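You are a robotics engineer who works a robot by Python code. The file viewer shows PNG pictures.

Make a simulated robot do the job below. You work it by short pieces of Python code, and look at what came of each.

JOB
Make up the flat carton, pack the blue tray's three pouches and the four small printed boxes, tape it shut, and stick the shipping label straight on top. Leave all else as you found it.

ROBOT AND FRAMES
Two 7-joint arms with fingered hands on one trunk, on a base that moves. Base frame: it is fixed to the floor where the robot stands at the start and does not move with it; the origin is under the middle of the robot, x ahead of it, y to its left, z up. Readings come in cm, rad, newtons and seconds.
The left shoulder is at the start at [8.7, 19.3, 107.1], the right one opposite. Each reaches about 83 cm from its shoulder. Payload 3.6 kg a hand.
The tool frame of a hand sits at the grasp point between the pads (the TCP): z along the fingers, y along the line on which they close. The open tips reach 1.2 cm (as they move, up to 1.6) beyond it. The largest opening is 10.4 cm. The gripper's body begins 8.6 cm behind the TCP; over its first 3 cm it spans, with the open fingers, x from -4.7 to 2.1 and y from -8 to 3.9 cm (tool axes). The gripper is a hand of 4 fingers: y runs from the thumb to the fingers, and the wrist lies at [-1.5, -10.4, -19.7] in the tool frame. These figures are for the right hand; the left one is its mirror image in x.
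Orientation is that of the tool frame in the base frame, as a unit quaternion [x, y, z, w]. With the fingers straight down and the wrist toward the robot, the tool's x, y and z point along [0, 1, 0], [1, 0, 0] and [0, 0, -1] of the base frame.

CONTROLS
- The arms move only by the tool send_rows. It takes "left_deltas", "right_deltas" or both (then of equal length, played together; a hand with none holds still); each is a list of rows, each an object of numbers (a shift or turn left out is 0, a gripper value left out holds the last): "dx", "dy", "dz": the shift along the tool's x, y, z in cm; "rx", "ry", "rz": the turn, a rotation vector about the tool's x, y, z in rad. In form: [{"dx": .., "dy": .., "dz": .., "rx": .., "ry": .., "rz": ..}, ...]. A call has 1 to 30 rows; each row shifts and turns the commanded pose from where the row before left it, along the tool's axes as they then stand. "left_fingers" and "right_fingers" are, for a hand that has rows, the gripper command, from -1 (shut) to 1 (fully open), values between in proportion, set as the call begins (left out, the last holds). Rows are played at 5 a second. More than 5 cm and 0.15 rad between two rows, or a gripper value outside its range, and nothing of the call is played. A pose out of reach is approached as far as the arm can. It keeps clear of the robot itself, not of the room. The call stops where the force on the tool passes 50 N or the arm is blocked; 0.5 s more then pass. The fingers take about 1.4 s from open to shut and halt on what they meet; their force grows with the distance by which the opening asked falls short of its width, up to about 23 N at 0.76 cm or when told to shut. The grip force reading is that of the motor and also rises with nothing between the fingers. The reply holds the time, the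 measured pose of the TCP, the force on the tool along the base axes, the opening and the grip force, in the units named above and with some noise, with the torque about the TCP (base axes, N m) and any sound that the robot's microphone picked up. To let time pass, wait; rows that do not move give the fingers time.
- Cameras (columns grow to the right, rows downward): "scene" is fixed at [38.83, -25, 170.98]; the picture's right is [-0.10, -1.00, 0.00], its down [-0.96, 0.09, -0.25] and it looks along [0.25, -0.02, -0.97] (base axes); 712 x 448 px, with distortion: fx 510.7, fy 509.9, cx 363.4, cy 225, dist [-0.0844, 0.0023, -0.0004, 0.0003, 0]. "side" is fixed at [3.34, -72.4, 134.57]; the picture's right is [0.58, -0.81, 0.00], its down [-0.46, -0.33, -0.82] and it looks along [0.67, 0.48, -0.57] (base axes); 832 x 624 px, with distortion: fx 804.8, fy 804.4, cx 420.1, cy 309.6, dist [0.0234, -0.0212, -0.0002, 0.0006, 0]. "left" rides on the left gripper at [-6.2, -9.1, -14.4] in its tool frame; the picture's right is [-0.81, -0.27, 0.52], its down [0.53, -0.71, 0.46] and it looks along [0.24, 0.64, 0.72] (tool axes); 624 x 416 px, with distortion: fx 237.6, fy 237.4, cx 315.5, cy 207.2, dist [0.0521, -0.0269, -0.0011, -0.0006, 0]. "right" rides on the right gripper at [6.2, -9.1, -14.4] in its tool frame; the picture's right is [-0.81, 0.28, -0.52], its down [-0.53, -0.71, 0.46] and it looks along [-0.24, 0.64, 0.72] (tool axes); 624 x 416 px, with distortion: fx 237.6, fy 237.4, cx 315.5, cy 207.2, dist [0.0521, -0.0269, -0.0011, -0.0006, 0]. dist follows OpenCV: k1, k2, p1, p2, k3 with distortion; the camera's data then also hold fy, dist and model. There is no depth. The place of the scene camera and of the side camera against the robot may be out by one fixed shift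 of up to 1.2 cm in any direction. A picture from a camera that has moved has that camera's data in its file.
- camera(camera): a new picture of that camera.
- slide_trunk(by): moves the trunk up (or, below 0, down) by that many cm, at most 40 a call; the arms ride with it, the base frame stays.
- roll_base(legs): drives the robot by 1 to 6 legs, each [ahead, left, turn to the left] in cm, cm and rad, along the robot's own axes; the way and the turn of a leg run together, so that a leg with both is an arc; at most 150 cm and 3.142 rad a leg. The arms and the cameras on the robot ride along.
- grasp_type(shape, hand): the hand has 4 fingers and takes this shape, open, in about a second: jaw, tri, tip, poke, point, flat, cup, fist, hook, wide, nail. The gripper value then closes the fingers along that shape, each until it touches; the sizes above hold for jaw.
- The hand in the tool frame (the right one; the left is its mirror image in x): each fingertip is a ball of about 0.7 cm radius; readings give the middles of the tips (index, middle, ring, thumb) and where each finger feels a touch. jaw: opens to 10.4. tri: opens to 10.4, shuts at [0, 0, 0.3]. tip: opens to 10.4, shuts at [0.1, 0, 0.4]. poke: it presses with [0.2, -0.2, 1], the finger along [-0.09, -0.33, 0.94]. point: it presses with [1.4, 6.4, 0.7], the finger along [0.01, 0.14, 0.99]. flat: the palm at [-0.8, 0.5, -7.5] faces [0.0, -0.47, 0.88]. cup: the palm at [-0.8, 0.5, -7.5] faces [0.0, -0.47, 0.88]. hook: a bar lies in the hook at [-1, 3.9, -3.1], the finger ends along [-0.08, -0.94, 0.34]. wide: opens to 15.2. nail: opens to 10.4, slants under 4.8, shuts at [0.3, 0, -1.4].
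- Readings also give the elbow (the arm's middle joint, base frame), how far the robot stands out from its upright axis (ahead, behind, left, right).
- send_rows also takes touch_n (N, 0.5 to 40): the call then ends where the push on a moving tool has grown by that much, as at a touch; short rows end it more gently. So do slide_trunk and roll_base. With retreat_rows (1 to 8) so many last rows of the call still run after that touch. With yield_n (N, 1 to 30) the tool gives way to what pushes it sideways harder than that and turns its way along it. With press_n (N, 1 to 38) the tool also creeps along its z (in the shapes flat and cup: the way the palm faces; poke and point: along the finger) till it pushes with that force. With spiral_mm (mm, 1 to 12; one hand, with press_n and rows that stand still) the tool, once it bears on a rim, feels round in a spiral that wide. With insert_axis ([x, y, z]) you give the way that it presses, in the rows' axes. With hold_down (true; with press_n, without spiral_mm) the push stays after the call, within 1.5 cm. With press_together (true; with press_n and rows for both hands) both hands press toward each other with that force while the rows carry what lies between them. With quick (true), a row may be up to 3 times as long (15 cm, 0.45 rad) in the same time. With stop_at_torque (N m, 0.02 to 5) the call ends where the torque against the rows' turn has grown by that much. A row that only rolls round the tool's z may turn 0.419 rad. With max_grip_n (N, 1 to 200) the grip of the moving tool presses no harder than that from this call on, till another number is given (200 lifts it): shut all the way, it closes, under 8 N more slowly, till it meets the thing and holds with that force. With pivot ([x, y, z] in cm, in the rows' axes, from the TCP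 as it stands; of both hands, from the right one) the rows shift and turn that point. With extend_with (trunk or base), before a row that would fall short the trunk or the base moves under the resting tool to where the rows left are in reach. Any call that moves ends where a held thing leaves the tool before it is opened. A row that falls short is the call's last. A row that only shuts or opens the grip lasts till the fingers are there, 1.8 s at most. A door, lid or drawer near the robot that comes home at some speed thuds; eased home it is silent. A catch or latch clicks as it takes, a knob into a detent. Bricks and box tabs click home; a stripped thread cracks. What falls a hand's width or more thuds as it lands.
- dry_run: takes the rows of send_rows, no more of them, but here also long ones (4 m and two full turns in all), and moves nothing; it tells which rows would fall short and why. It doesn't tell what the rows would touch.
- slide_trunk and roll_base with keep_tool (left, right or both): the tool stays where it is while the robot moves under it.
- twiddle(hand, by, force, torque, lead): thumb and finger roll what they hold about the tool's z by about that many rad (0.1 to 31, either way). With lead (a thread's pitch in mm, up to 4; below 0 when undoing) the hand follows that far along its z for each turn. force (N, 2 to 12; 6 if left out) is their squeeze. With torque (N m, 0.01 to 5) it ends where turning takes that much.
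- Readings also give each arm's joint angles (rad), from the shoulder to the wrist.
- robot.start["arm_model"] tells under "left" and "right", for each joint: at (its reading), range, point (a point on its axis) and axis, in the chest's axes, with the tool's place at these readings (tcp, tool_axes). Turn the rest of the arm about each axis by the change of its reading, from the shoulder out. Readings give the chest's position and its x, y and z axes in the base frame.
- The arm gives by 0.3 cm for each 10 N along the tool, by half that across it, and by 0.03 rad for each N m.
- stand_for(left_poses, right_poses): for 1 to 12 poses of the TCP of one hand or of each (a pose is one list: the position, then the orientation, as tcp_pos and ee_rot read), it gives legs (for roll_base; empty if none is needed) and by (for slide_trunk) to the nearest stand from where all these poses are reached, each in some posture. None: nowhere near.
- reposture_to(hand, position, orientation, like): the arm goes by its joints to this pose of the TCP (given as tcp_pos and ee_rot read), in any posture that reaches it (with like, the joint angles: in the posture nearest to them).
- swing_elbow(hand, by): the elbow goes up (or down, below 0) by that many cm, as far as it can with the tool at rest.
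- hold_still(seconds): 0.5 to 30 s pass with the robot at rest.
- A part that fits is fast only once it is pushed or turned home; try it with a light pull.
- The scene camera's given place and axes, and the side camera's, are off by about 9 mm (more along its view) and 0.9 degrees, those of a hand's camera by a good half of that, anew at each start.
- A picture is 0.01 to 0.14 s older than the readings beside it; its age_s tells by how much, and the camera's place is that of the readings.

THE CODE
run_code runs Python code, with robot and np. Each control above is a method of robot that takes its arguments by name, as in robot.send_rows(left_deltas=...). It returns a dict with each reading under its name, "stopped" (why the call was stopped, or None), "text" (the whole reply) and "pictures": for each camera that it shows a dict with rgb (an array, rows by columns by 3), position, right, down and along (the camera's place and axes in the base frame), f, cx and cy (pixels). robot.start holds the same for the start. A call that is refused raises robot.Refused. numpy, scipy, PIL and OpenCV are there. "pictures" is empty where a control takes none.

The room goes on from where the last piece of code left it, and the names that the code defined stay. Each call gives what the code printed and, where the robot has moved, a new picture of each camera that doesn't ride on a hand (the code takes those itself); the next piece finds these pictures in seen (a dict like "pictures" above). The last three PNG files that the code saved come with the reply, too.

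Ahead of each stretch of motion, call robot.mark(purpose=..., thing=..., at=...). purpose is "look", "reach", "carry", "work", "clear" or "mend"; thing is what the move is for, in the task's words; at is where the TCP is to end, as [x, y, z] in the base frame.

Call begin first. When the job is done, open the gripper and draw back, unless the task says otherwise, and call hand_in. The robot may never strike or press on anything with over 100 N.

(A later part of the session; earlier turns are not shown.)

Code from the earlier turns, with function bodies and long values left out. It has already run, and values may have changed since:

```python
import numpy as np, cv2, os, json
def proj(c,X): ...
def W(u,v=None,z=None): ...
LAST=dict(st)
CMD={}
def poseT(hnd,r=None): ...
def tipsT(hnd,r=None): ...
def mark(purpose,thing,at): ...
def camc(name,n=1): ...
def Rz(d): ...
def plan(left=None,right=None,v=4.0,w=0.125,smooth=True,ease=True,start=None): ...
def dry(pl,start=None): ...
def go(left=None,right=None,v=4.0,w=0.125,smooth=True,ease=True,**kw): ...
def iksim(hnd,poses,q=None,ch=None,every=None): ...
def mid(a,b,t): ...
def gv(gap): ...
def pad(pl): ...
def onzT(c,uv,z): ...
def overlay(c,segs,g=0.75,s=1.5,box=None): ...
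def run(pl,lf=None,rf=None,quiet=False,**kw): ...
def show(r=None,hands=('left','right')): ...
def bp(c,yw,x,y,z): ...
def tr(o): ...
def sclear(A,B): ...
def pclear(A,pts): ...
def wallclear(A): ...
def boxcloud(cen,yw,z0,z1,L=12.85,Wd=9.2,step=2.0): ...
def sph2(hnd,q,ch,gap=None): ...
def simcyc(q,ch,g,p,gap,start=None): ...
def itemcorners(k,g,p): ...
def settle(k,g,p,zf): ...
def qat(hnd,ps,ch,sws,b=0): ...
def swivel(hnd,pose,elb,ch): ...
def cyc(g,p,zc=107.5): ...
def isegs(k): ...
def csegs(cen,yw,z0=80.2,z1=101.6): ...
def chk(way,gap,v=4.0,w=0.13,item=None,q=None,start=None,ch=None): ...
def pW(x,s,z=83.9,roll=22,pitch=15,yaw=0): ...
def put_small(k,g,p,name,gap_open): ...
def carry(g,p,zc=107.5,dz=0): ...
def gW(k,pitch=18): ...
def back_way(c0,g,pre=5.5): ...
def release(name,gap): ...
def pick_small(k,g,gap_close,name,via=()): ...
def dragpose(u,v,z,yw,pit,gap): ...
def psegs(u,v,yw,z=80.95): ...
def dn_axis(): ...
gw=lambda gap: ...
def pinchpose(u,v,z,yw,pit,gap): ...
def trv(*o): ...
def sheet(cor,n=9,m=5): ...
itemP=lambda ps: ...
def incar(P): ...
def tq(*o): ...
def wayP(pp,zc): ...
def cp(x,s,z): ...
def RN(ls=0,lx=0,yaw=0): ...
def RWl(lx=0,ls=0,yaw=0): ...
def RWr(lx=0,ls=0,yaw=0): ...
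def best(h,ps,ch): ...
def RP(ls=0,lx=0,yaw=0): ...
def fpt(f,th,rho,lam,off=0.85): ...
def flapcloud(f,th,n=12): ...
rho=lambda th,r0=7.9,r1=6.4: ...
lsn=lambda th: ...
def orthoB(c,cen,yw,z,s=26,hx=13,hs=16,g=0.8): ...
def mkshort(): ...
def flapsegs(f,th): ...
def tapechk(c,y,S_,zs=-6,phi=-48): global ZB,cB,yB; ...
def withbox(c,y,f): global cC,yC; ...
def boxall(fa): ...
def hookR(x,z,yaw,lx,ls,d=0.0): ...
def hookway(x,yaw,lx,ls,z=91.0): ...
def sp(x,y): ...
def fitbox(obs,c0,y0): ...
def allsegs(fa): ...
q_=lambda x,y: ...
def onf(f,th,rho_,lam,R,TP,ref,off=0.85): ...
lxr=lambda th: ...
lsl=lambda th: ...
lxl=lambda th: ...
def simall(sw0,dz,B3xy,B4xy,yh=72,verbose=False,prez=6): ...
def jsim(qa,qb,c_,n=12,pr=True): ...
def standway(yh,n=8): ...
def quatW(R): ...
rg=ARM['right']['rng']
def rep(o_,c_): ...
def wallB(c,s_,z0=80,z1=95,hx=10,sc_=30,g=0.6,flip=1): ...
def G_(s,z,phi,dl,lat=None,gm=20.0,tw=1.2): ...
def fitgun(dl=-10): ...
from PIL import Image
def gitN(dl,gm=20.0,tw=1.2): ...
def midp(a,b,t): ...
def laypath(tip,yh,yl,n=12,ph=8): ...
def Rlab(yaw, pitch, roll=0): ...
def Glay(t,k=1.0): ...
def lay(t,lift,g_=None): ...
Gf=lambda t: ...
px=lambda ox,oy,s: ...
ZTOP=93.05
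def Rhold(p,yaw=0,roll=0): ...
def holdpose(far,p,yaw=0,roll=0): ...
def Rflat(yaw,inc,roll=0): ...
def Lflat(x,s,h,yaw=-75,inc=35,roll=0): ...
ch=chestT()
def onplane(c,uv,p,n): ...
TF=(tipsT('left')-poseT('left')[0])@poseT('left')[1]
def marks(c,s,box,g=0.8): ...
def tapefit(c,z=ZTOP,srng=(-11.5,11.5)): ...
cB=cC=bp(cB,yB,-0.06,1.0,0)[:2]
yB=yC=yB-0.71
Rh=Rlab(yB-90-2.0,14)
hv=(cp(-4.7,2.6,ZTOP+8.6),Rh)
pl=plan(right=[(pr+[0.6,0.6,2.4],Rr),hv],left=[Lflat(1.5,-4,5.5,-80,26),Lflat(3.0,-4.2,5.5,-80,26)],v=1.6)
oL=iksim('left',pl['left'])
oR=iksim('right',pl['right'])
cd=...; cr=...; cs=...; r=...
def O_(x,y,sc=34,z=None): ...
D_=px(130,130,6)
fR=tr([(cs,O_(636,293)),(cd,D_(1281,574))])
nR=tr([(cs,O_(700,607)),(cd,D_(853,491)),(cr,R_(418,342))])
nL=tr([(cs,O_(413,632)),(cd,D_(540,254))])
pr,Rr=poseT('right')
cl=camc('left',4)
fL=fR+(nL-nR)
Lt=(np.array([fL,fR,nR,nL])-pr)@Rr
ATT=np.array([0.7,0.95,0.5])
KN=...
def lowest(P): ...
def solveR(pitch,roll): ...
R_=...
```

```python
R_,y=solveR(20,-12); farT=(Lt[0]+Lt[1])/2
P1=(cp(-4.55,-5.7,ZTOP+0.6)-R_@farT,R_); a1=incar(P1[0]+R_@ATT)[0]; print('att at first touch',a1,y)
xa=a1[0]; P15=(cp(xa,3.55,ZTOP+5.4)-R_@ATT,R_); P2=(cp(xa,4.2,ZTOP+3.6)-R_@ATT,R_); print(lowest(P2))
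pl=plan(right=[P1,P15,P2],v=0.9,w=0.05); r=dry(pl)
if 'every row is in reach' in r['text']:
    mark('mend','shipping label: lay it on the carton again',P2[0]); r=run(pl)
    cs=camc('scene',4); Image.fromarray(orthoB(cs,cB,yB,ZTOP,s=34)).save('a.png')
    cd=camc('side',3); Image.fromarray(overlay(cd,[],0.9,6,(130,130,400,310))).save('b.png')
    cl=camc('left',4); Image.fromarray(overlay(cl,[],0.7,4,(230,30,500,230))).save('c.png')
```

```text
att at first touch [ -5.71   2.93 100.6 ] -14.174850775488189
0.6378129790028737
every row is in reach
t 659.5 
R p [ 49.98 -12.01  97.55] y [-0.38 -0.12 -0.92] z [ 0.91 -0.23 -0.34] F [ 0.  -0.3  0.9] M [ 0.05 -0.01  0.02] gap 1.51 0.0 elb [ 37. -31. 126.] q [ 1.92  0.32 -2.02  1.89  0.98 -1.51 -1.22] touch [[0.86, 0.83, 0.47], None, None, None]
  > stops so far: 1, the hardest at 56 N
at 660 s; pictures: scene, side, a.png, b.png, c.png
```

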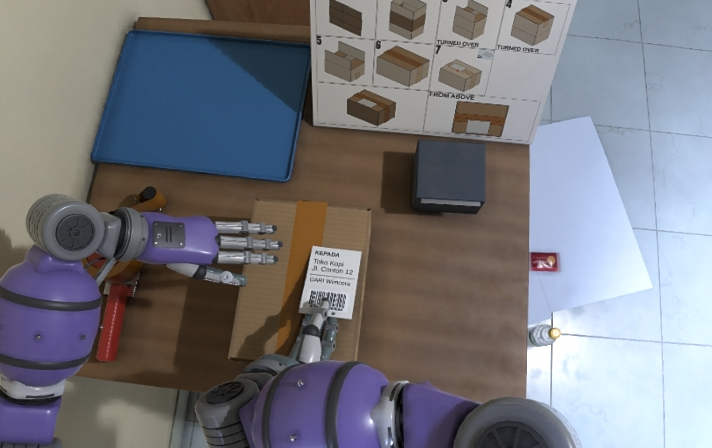

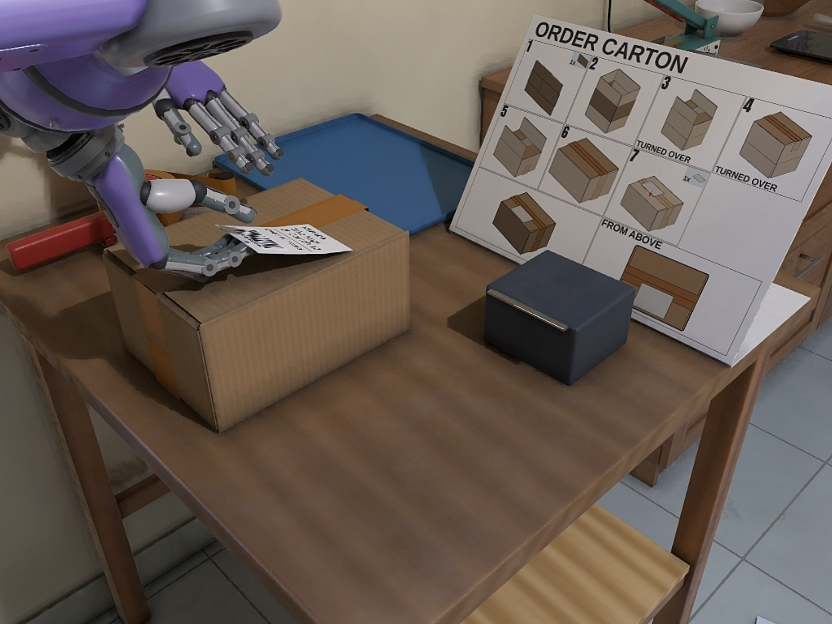

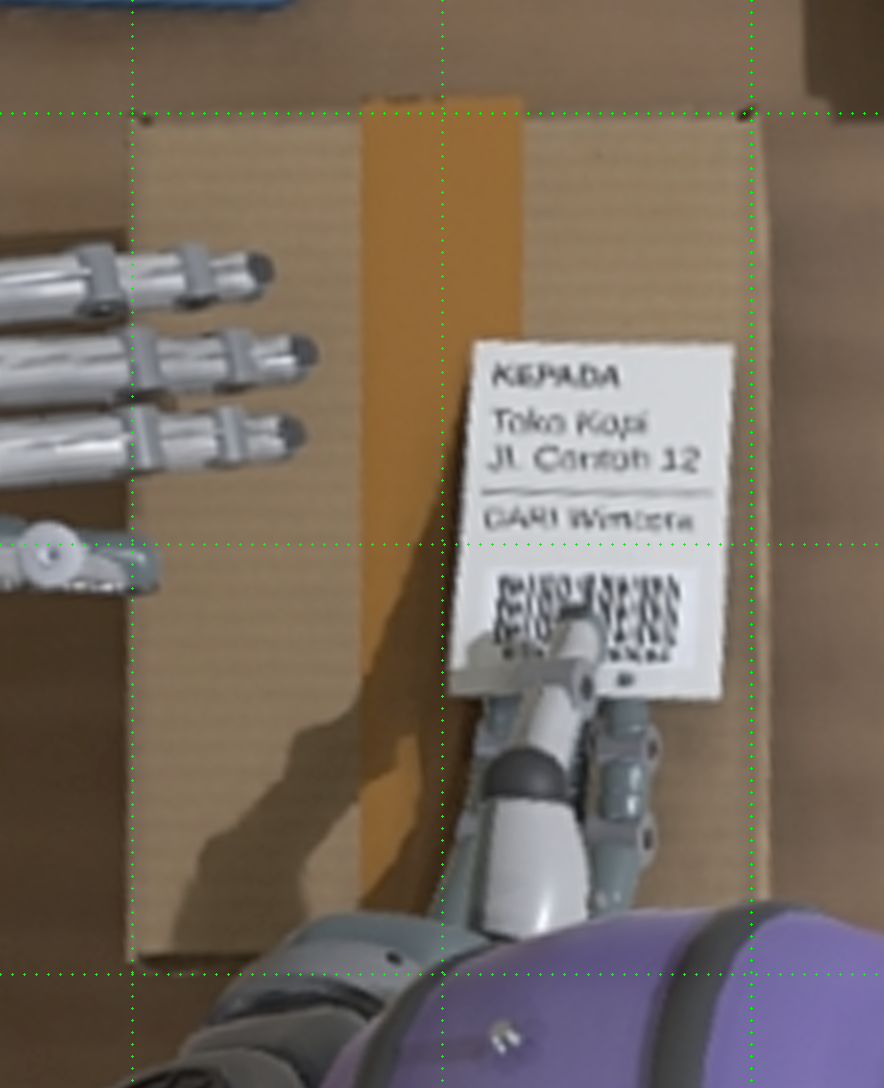

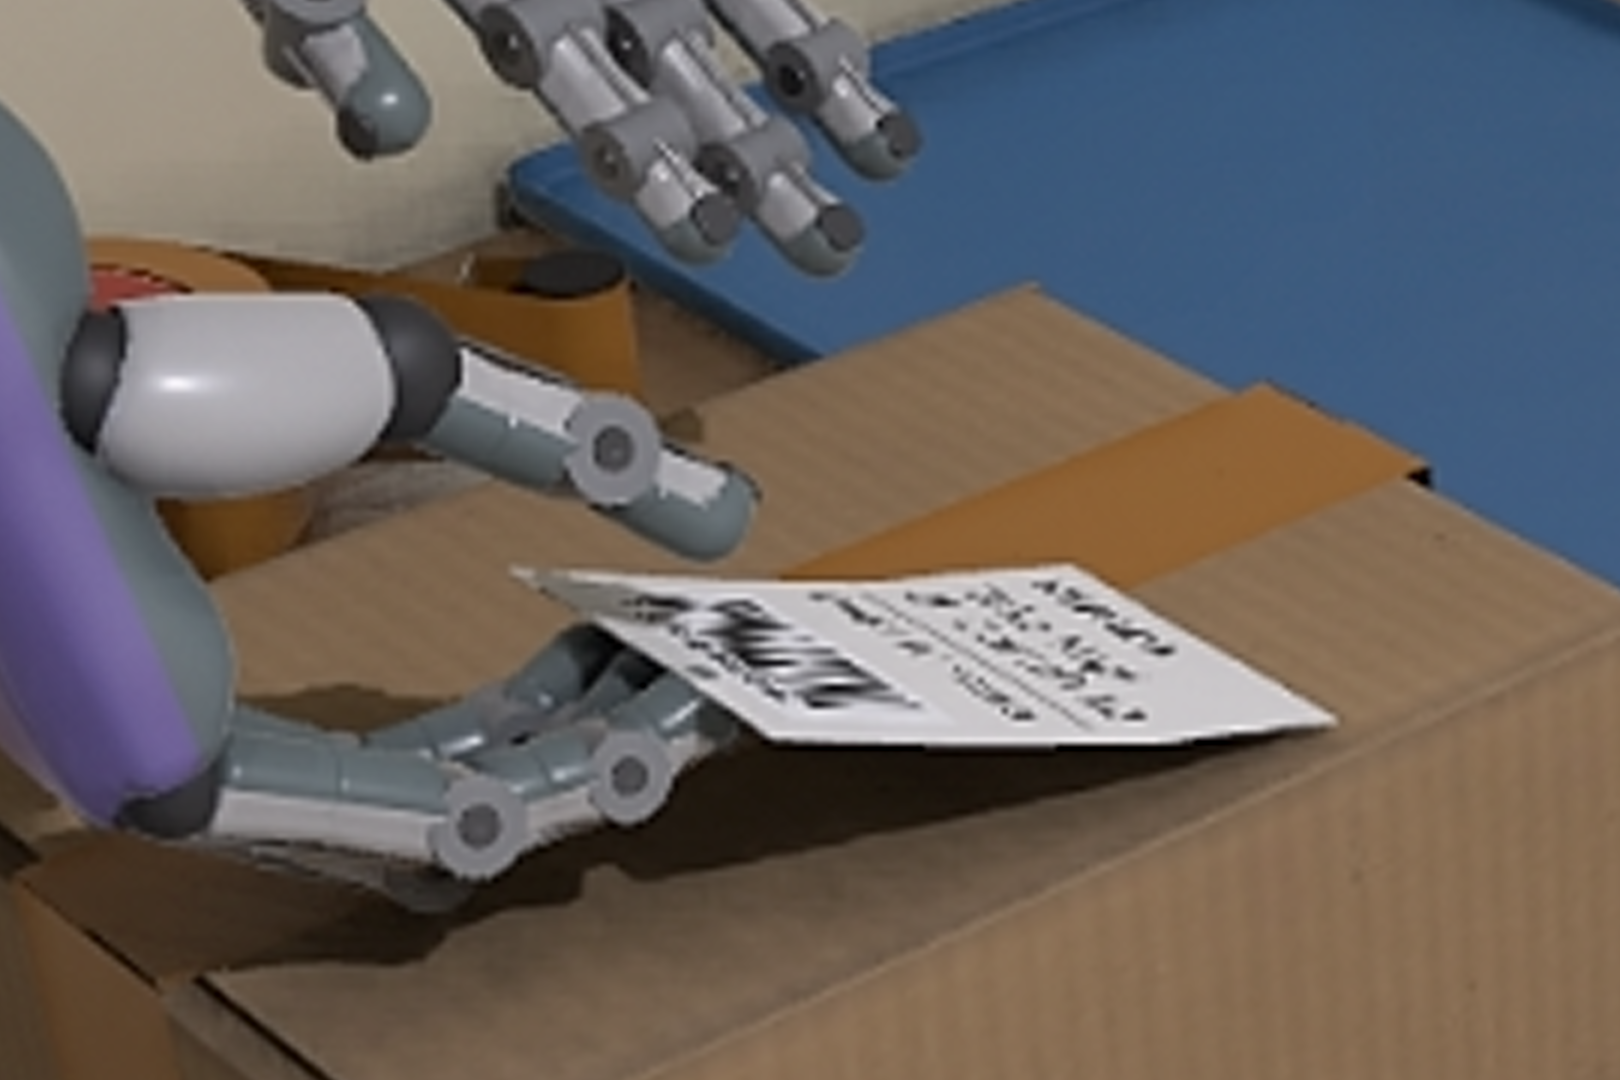

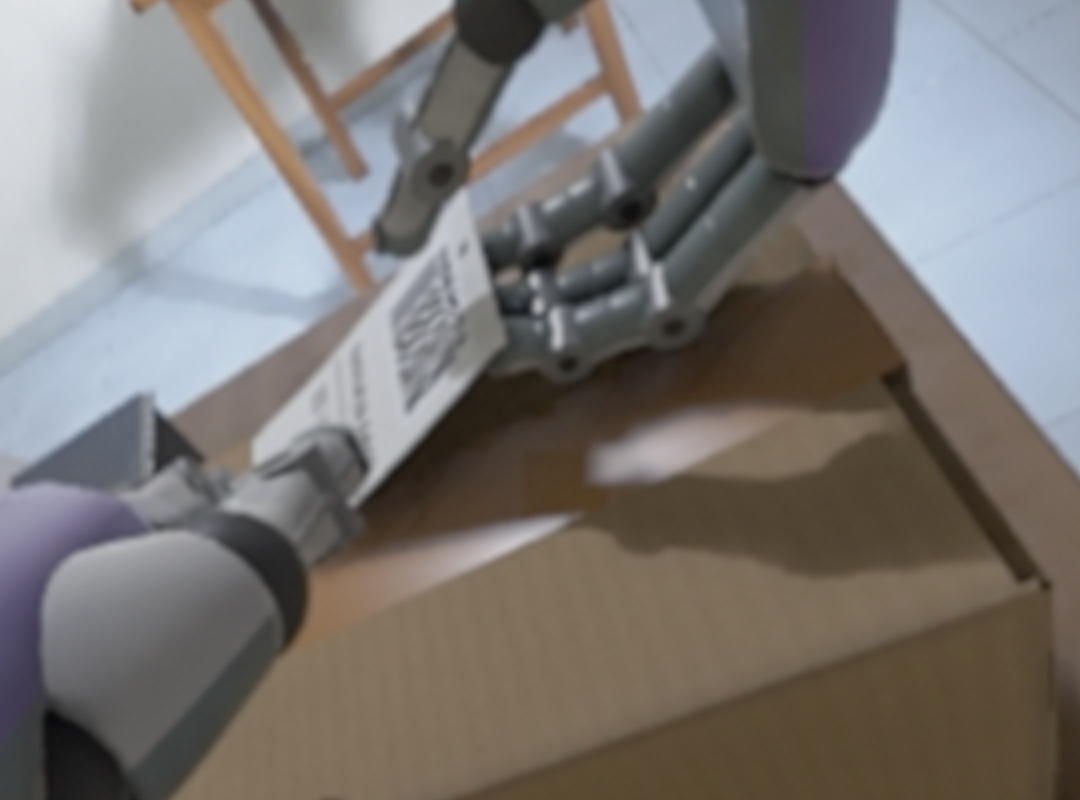

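```python
pc,Rc_=CMD['right']; att=pc+Rc_@ATT; Rn=Rz(1.0)@Rc_; fix=(att+Rz(yB)@[0.05,-0.1,0]-Rn@ATT,Rn)
Lp=Lflat(-4.3,-3.7,-1.55,-85,24)
print((incar(Lp[0]+TF@Lp[1].T)-[0,0,ZTOP+0.7]).round(2),iksim('left',[Lp])[-1][:2])
a=plan(left=[Lflat(-3.2,-3.8,3.6,-84,24),Lflat(-4.3,-3.7,1.2,-85,24)],v=1.8)['left']; b_=plan(left=[Lp],start={'left':a[-1]},v=0.6)['left']
pl=pad({'left':a+b_+[Lp]*2,'right':plan(right=[fix],v=0.1,w=0.01)['right']}); r=dry(pl)
if 'every row is in reach' in r['text']:
    mark('work','shipping label: press its far half on',Lp[0]); r=run(pl); print(incar(tipsT('left')))
    cs=camc('scene',4); Image.fromarray(orthoB(cs,cB,yB,ZTOP,s=34)).save('a.png')
    cd=camc('side',3); Image.fromarray(overlay(cd,[],0.9,6,(130,130,400,310))).save('b.png')
```

```text
[[-3.49 -1.35 -1.15]
 [-4.3  -3.7  -1.55]
 [-3.01 -5.73 -1.18]
 [ 0.34  2.09  0.77]] (array([ 1.26,  0.08, -0.56,  0.77,  1.18, -1.41, -1.32]), np.float64(4.147955718312779e-14))
every row is in reach
  off left [ 0.33 -0.1   0.5 ] 0.035
t 663.1 
L p [56.32 -1.4  89.97] y [ 0.1  -0.99  0.1 ] z [ 0.02 -0.1  -0.99] F [-0.1  2.2 11.8] M [-1.34 -0.27  0.09] gap 9.62 0.1 elb [ 28.  15. 110.] q [ 1.26  0.08 -0.54  0.76  1.19 -1.4  -1.33] touch [[-1.26, 9.61, -2.25], [0.99, 10.81, -1.91], [3.32, 9.81, -1.99], None]
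R p [ 50.05 -11.92  97.57] y [-0.38 -0.12 -0.92] z [ 0.91 -0.22 -0.35] F [ 0.6 -0.4 -0.9] M [0.01 0.   0.03] gap 1.34 0.1 elb [ 36. -31. 126.] q [ 1.92  0.32 -2.02  1.89  0.97 -1.5  -1.23] touch [[0.62, 0.84, 0.63], None, None, None]
  > stops so far: 1, the hardest at 56 N
[[-3.46 -1.69 93.66]
 [-4.28 -4.06 93.64]
 [-2.94 -6.12 93.4 ]
 [ 0.38  1.75 95.16]]
at 663 s; pictures: scene, side, a.png, b.png
```

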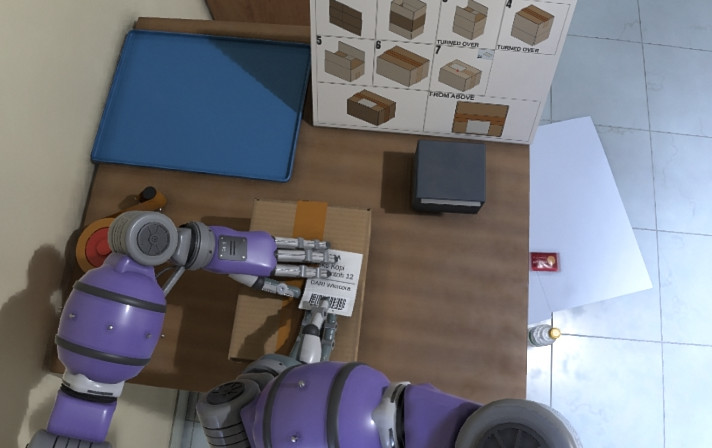

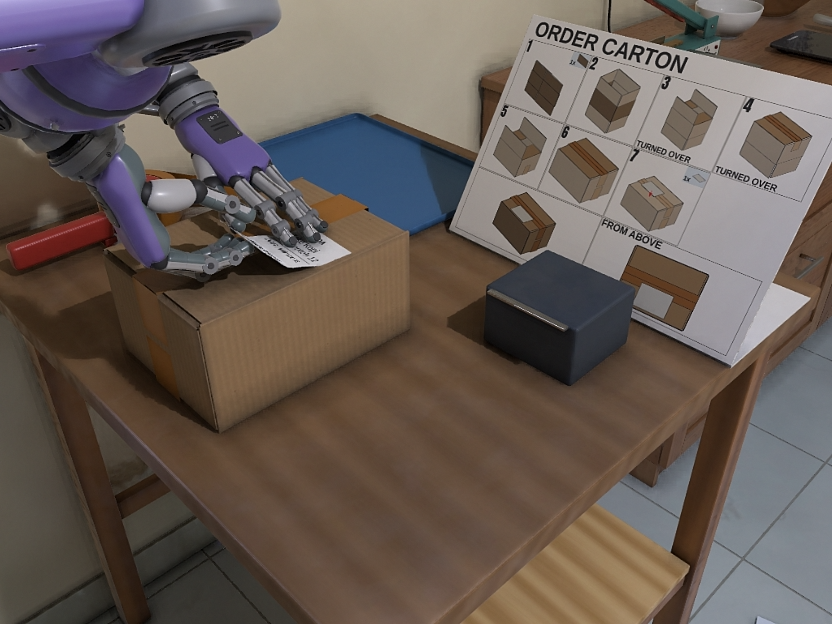

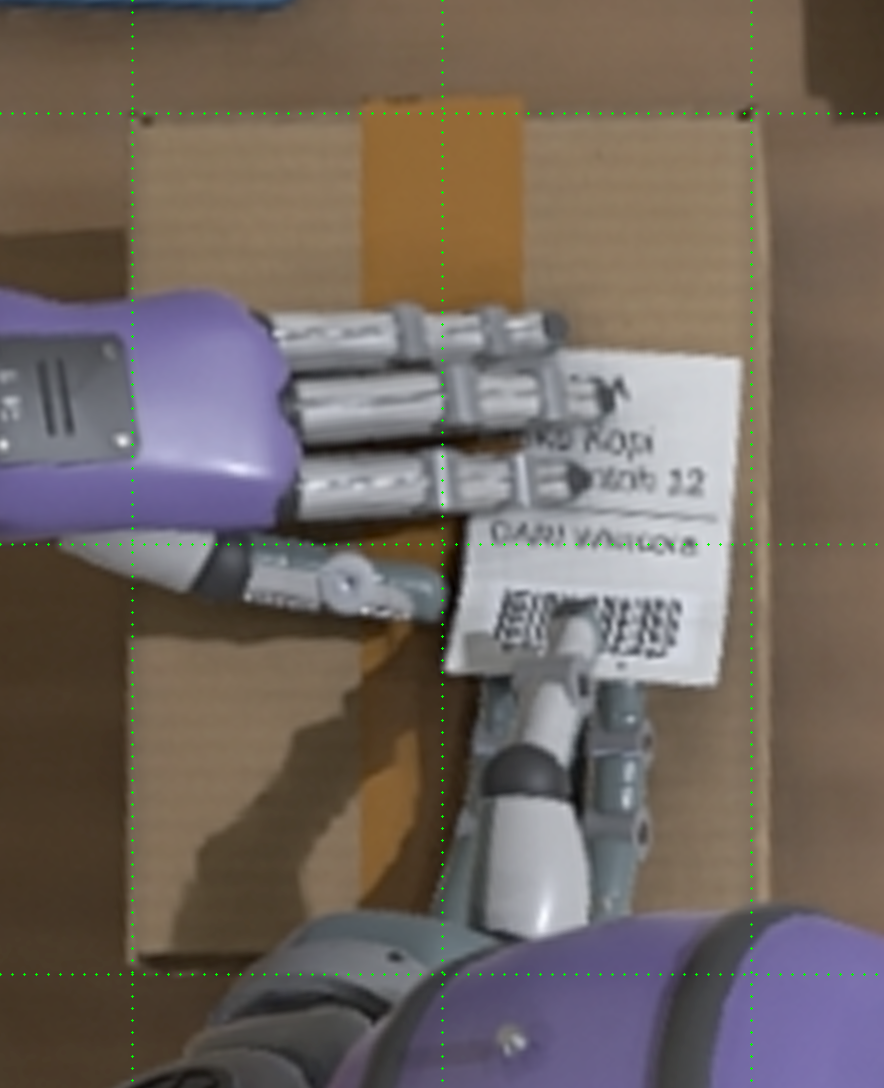

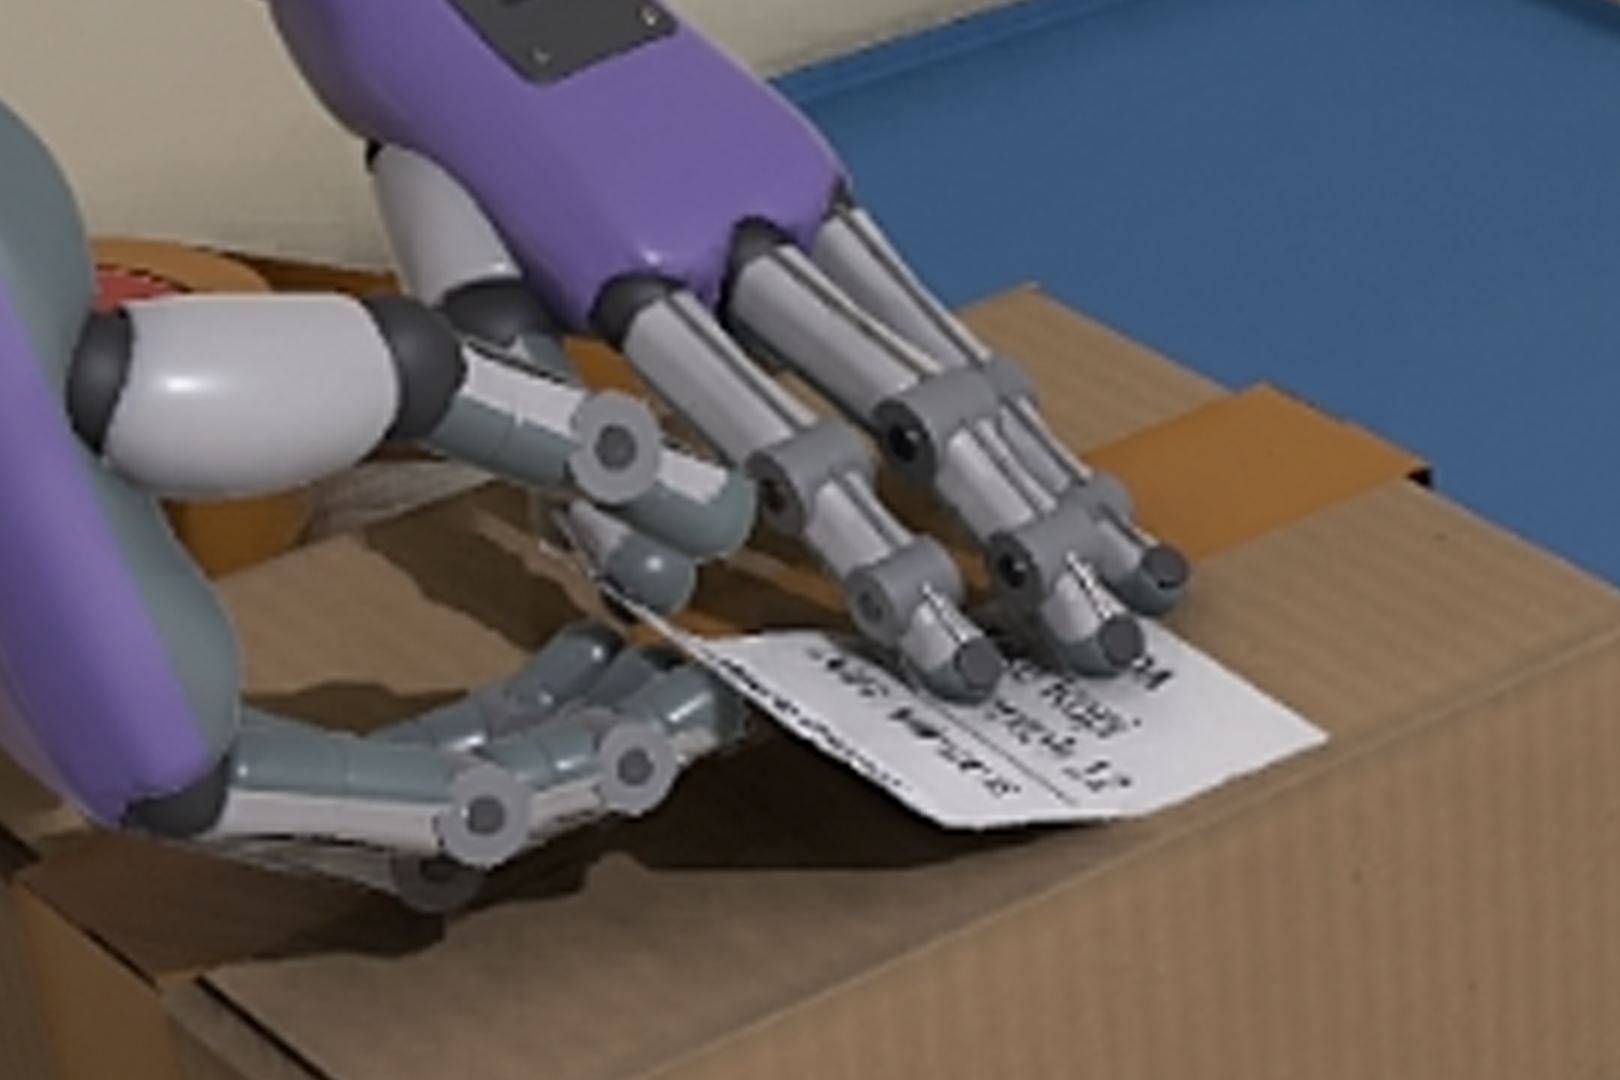

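```python
Lu=Lflat(-4.3,-3.7,1.6,-85,24)
mark('work','shipping label: lift the fingers for the next press',Lu[0]); r=go(left=[Lu],v=1.0); show(LAST,('right',))
cs=camc('scene',4); Image.fromarray(orthoB(cs,cB,yB,ZTOP,s=34)).save('a.png')
cd=camc('side',3); Image.fromarray(overlay(cd,[],0.9,6,(130,130,400,310))).save('b.png')
```

```text
t 664.6 
L p [56.22 -1.21 92.35] y [ 0.1  -0.99  0.05] z [ 0.   -0.05 -1.  ] F [-0.5  0.3  0.5] M [-0.    0.01  0.01] gap 0.01 0.2 elb [ 28.  16. 110.] q [ 1.28  0.1  -0.55  0.85  1.17 -1.46 -1.23] touch 
  > stops so far: 1, the hardest at 56 N
t 664.6 
R p [ 50.06 -11.88  97.6 ] y [-0.38 -0.12 -0.92] z [ 0.91 -0.22 -0.35] F [ 1.  -0.3 -1. ] M [0.01 0.   0.  ] gap 1.41 0.1 elb [ 36. -31. 126.] q [ 1.92  0.32 -2.02  1.89  0.97 -1.51 -1.23] touch [[0.59, 0.87, 0.78], None, None, None]
  > stops so far: 1, the hardest at 56 N
at 665 s; pictures: scene, side, a.png, b.png
```

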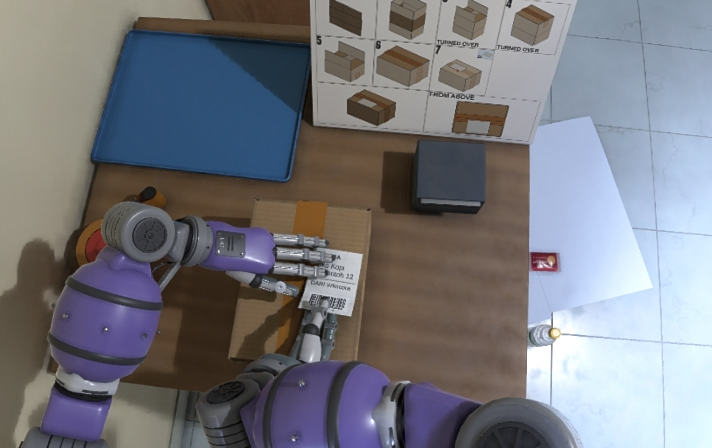

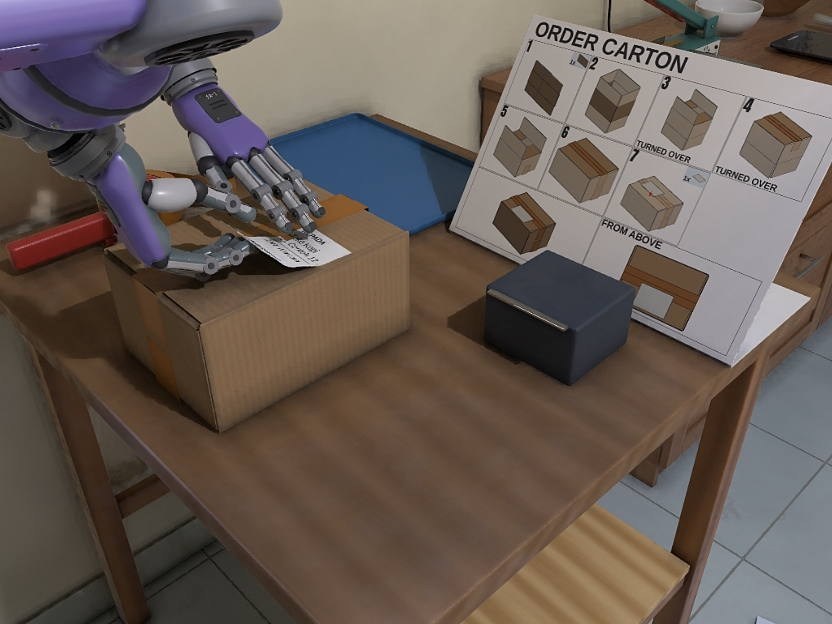

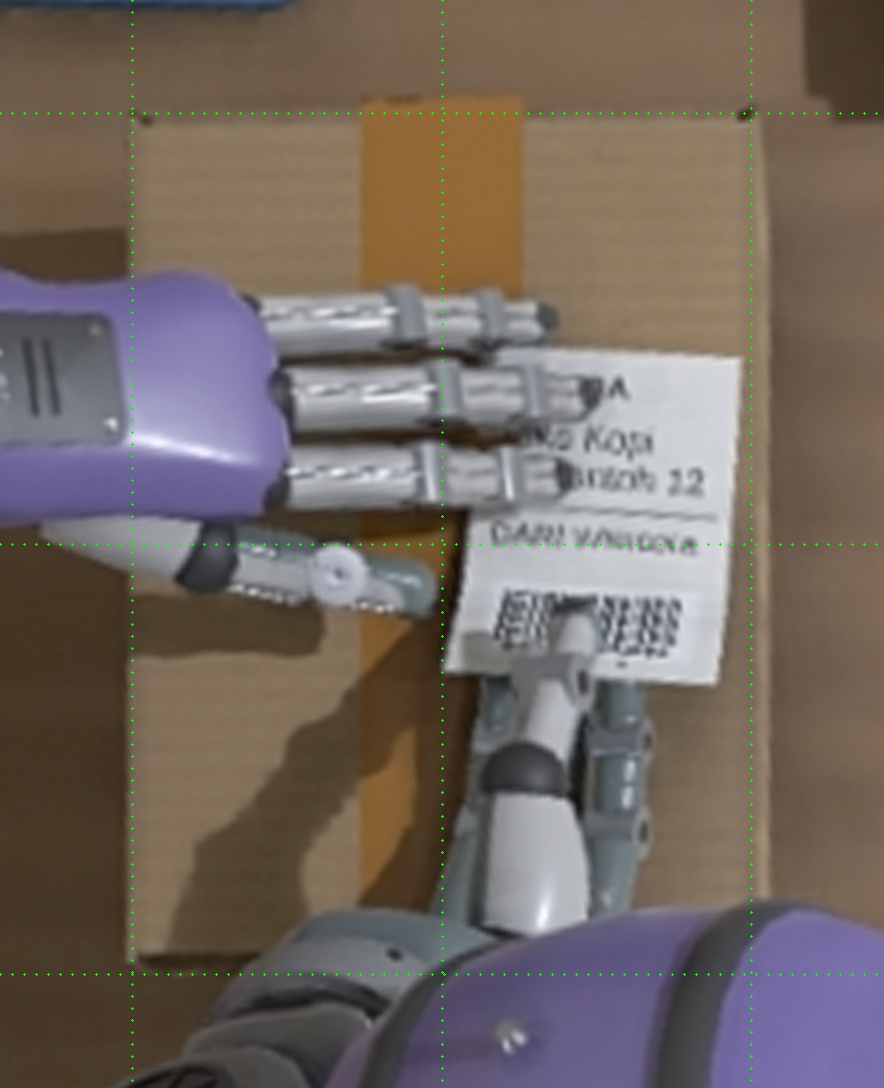

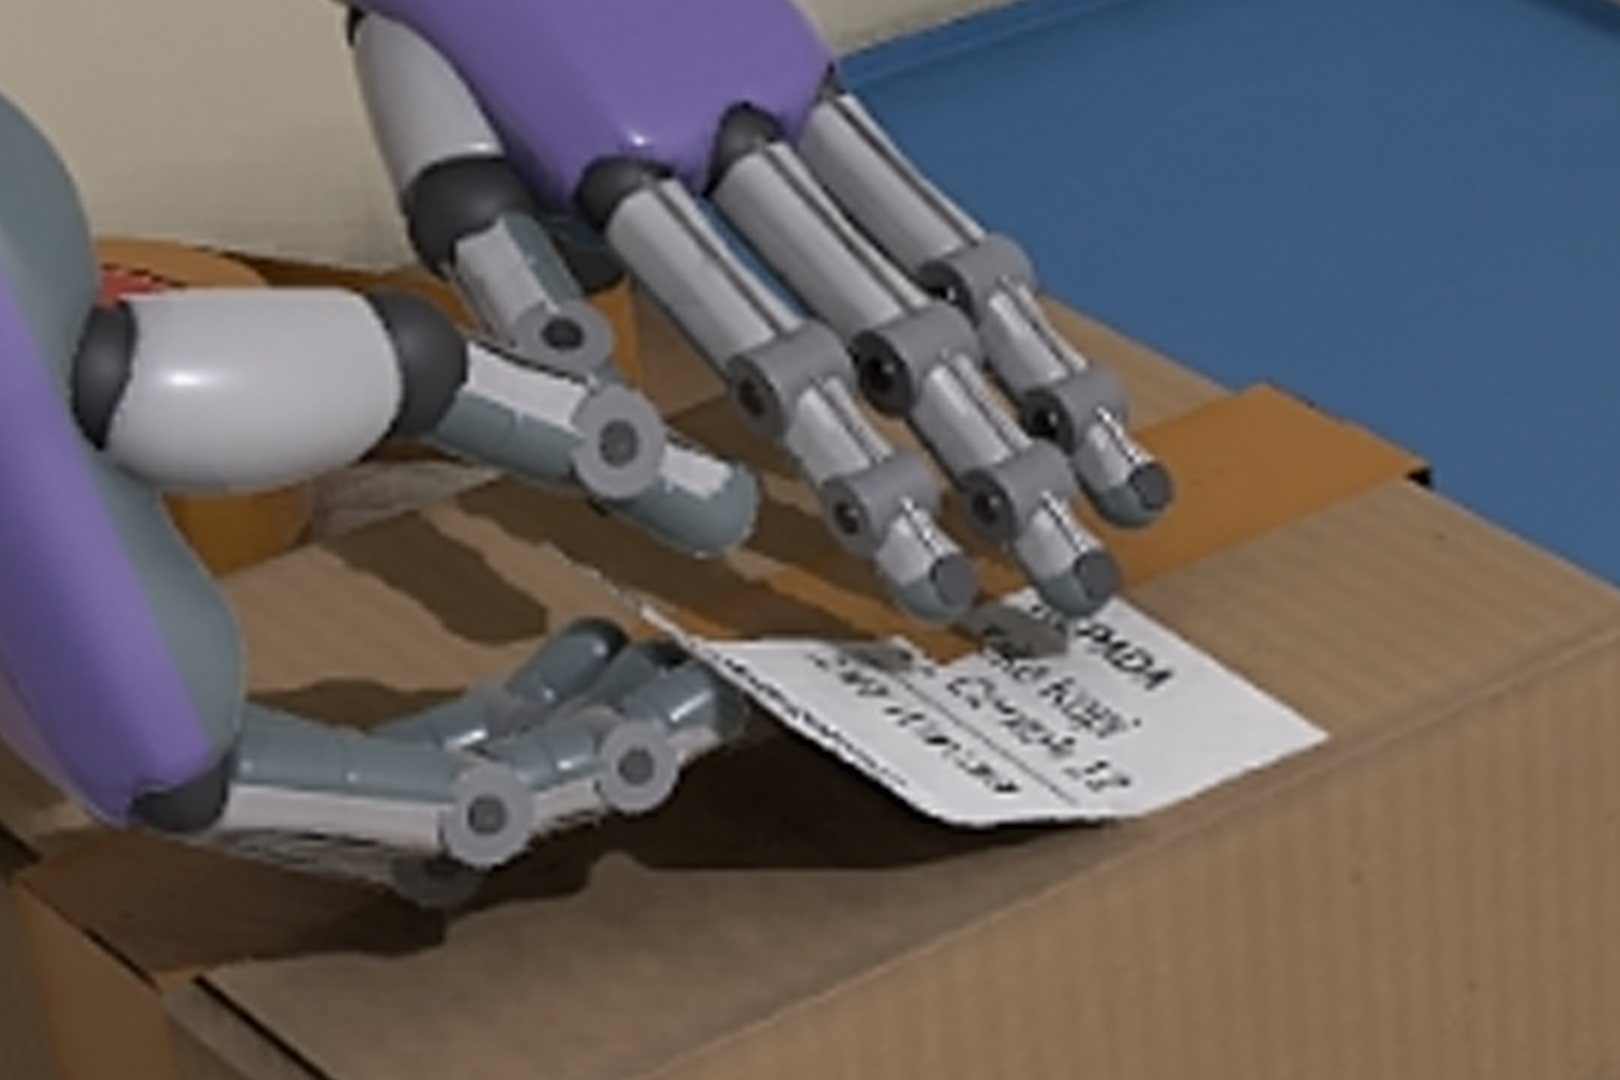

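```python
cs=camc('scene',8); k=tapefit(cs,srng=(-12,-7))
def edgefit(c,fixed,rng,scan,axis,sign,z=ZTOP+0.05):
    im=cv2.cvtColor(c['rgb'].astype(np.uint8),cv2.COLOR_RGB2HSV)[...,1].astype(np.float32); im=c['rgb'][...,2].astype(np.float32); ts=np.arange(fixed-scan,fixed+scan,0.02); out=[]
    for a in np.arange(*rng,0.15):
        P_=np.array([bp(cB,yB,*((t,a) if axis=='x' else (a,t)),z) for t in ts]); uv=proj(c,W(P_)).astype(np.float32); p_=cv2.remap(im,uv[None,:,0],uv[None,:,1],cv2.INTER_CUBIC)[0]
        d=np.clip(sign*np.gradient(cv2.GaussianBlur(p_[None],(0,0),4)[0]),0,None); i=d.argmax(); w_=d[max(i-8,0):i+9]; out.append((a,(ts[max(i-8,0):i+9]*w_).sum()/w_.sum()))
    out=np.array(out); k=np.polyfit(out[:,0],out[:,1],1); print(axis,'at mid %.2f slope %.2f deg rms %.3f'%(np.polyval(k,out[:,0].mean()),np.degrees(k[0]),np.std(out[:,1]-np.polyval(k,out[:,0])))); return k
edgefit(cs,-5.6,(-8.3,-3.8),0.5,'s',1); edgefit(cs,-8.6,(-5.1,-1.5),0.5,'x',1)
Image.fromarray(orthoB(cs,cB,yB,ZTOP,s=60)[450:1350,650:1450]).save('a.png')
```

```text
n 11 x0 0.05 slope 0.26 deg rms 0.01
s at mid -5.60 slope -2.79 deg rms 0.016
x at mid -8.69 slope 3.31 deg rms 0.016
at 665 s; pictures: a.png
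```

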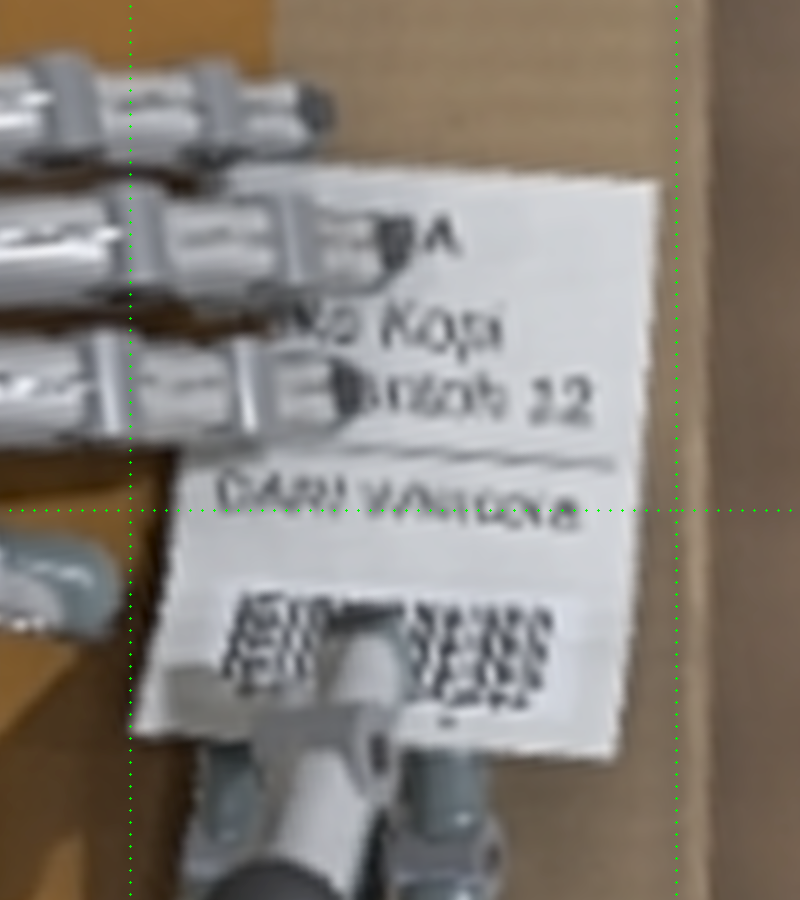

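```python
KN=np.vstack([KN,[[0.55,1.55,0.4,0.7],[-1.1,1.5,0.4,0.7],[-2.8,1.5,0,0.7],[0,-1.55,0.3,0.7]]]); ATT=np.array([0.6,0.88,0.72])
pc,Rc_=poseT('right'); a0=incar(pc+Rc_@ATT)[0]; print(a0-[0,0,ZTOP])
Lp=Lflat(-5.1,-3.3,-1.5,-86,28); SLp=sph2('left',iksim('left',[Lp])[-1][0],ch,5)[:12]; tL=Lp[0]+TF@Lp[1].T; print(incar(tL)-[0,0,ZTOP])
for pit,yw,rl in[(45,-10,-8),(50,-8,-5),(55,-5,0),(55,0,0),(60,0,0),(55,5,8)]:
    Re=Rlab(yw,pit,rl); wp=[]
    for t,(s_,h_) in zip((0.35,0.7,1,1),((4.05,3.1),(4.4,2.5),(4.6,2.0),(7.5,2.0))):
        R=mid(Rc_,Re,t); wp.append((cp(a0[0],s_,ZTOP+h_)-R@ATT,R))
    pp=plan(right=wp,v=0.6,w=0.08)['right']; o=iksim('right',pp); Q=np.array([k[0] for k in o]); S=[sph2('right',k[0],ch,1.5) for k in o]
    print(pit,yw,rl,'err %.1f m %.2f low %.2f hh %.1f tips %.1f'%(max(k[1] for k in o),np.minimum(Q-rg[:,0],rg[:,1]-Q).min(),min(map(lowest,pp)),min(sclear(A,SLp) for A in S),min(pclear(A,tL) for A in S)-0.75),Q[-1],o[-1][2].round(0))
```

```text
[-5.62  3.95  3.61]
[[-4.27 -0.96 -0.32]
 [-5.1  -3.3  -0.8 ]
 [-3.87 -5.36 -0.36]
 [-0.53  2.39  1.89]]
45 -10 -8 err 0.0 m 0.52 low 0.61 hh 6.7 tips 1.3 [ 1.91  0.46 -1.88  1.84  1.37 -1.38 -1.55] [ 36. -35. 126.]
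50 -8 -5 err 0.0 m 0.52 low 0.76 hh 6.7 tips 1.3 [ 1.9   0.48 -1.85  1.79  1.47 -1.36 -1.64] [ 35. -36. 126.]
55 -5 0 err 0.0 m 0.52 low 0.78 hh 6.8 tips 1.3 [ 1.88  0.52 -1.81  1.74  1.56 -1.34 -1.73] [ 35. -37. 125.]
55 0 0 err 0.0 m 0.52 low 0.78 hh 6.8 tips 1.3 [ 1.89  0.52 -1.82  1.75  1.56 -1.33 -1.81] [ 35. -37. 125.]
60 0 0 err 0.0 m 0.52 low 0.79 hh 6.8 tips 1.3 [ 1.88  0.5  -1.8   1.66  1.66 -1.38 -1.9 ] [ 35. -36. 125.]
55 5 8 err 0.0 m 0.53 low 0.77 hh 6.9 tips 1.3 [ 1.88  0.58 -1.8   1.78  1.58 -1.27 -1.82] [ 34. -39. 125.]
at 665 s; pictures: none, as the robot has not moved
```

```python
Lp=Lflat(-4.5,-3.3,-1.45,-86,27); Re=Rlab(-6,56,-2); wp=[]
for t,(s_,h_) in zip((0.35,0.7,1),((4.0,3.1),(4.3,2.5),(4.5,2.0))):
    R=mid(Rc_,Re,t); wp.append((cp(a0[0],s_,ZTOP+h_)-R@ATT,R))
pl=pad({'right':plan(right=wp,v=0.6,w=0.09)['right'],'left':plan(left=[Lp],v=0.6)['left']}); r=dry(pl)
if 'every row is in reach' in r['text']:
    mark('clear','shipping label: peel the finger off it',wp[-1][0]); r=run(pl)
    cs=camc('scene',4); Image.fromarray(orthoB(cs,cB,yB,ZTOP,s=34)).save('a.png')
    cd=camc('side',3); Image.fromarray(overlay(cd,[],0.9,6,(130,130,400,310))).save('b.png')
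    cr=camc('right',4); Image.fromarray(overlay(cr,[],0.9,5,(200,150,400,320))).save('c.png')
```

```text
every row is in reach
  off left [ 0.32 -0.08  0.53] 0.039
t 666.9 
R p [ 50.03 -12.05  95.91] y [-0.83  0.05 -0.56] z [ 0.55 -0.06 -0.83] F [-0.6  0.8 -0.1] M [ 0.01  0.   -0.04] gap 1.51 0.2 elb [ 36. -35. 125.] q [ 1.86  0.47 -1.78  1.58  1.59 -1.39 -1.85] touch [[0.57, 0.88, 0.11], None, None, None]
L p [56.08 -1.41 90.65] y [ 0.09 -0.99  0.05] z [ 0.01 -0.05 -1.  ] F [ 0.9  2.1 13.6] M [-1.4  -0.22  0.15] gap 0.01 0.0 elb [ 28.  15. 110.] q [ 1.27  0.08 -0.56  0.8   1.16 -1.43 -1.29] touch [[-1.14, 9.64, -2.02], [1.05, 10.88, -1.85], [3.34, 9.77, -1.97], None]
  > stops so far: 1, the hardest at 56 N
at 667 s; pictures: scene, side, a.png, b.png, c.png
```

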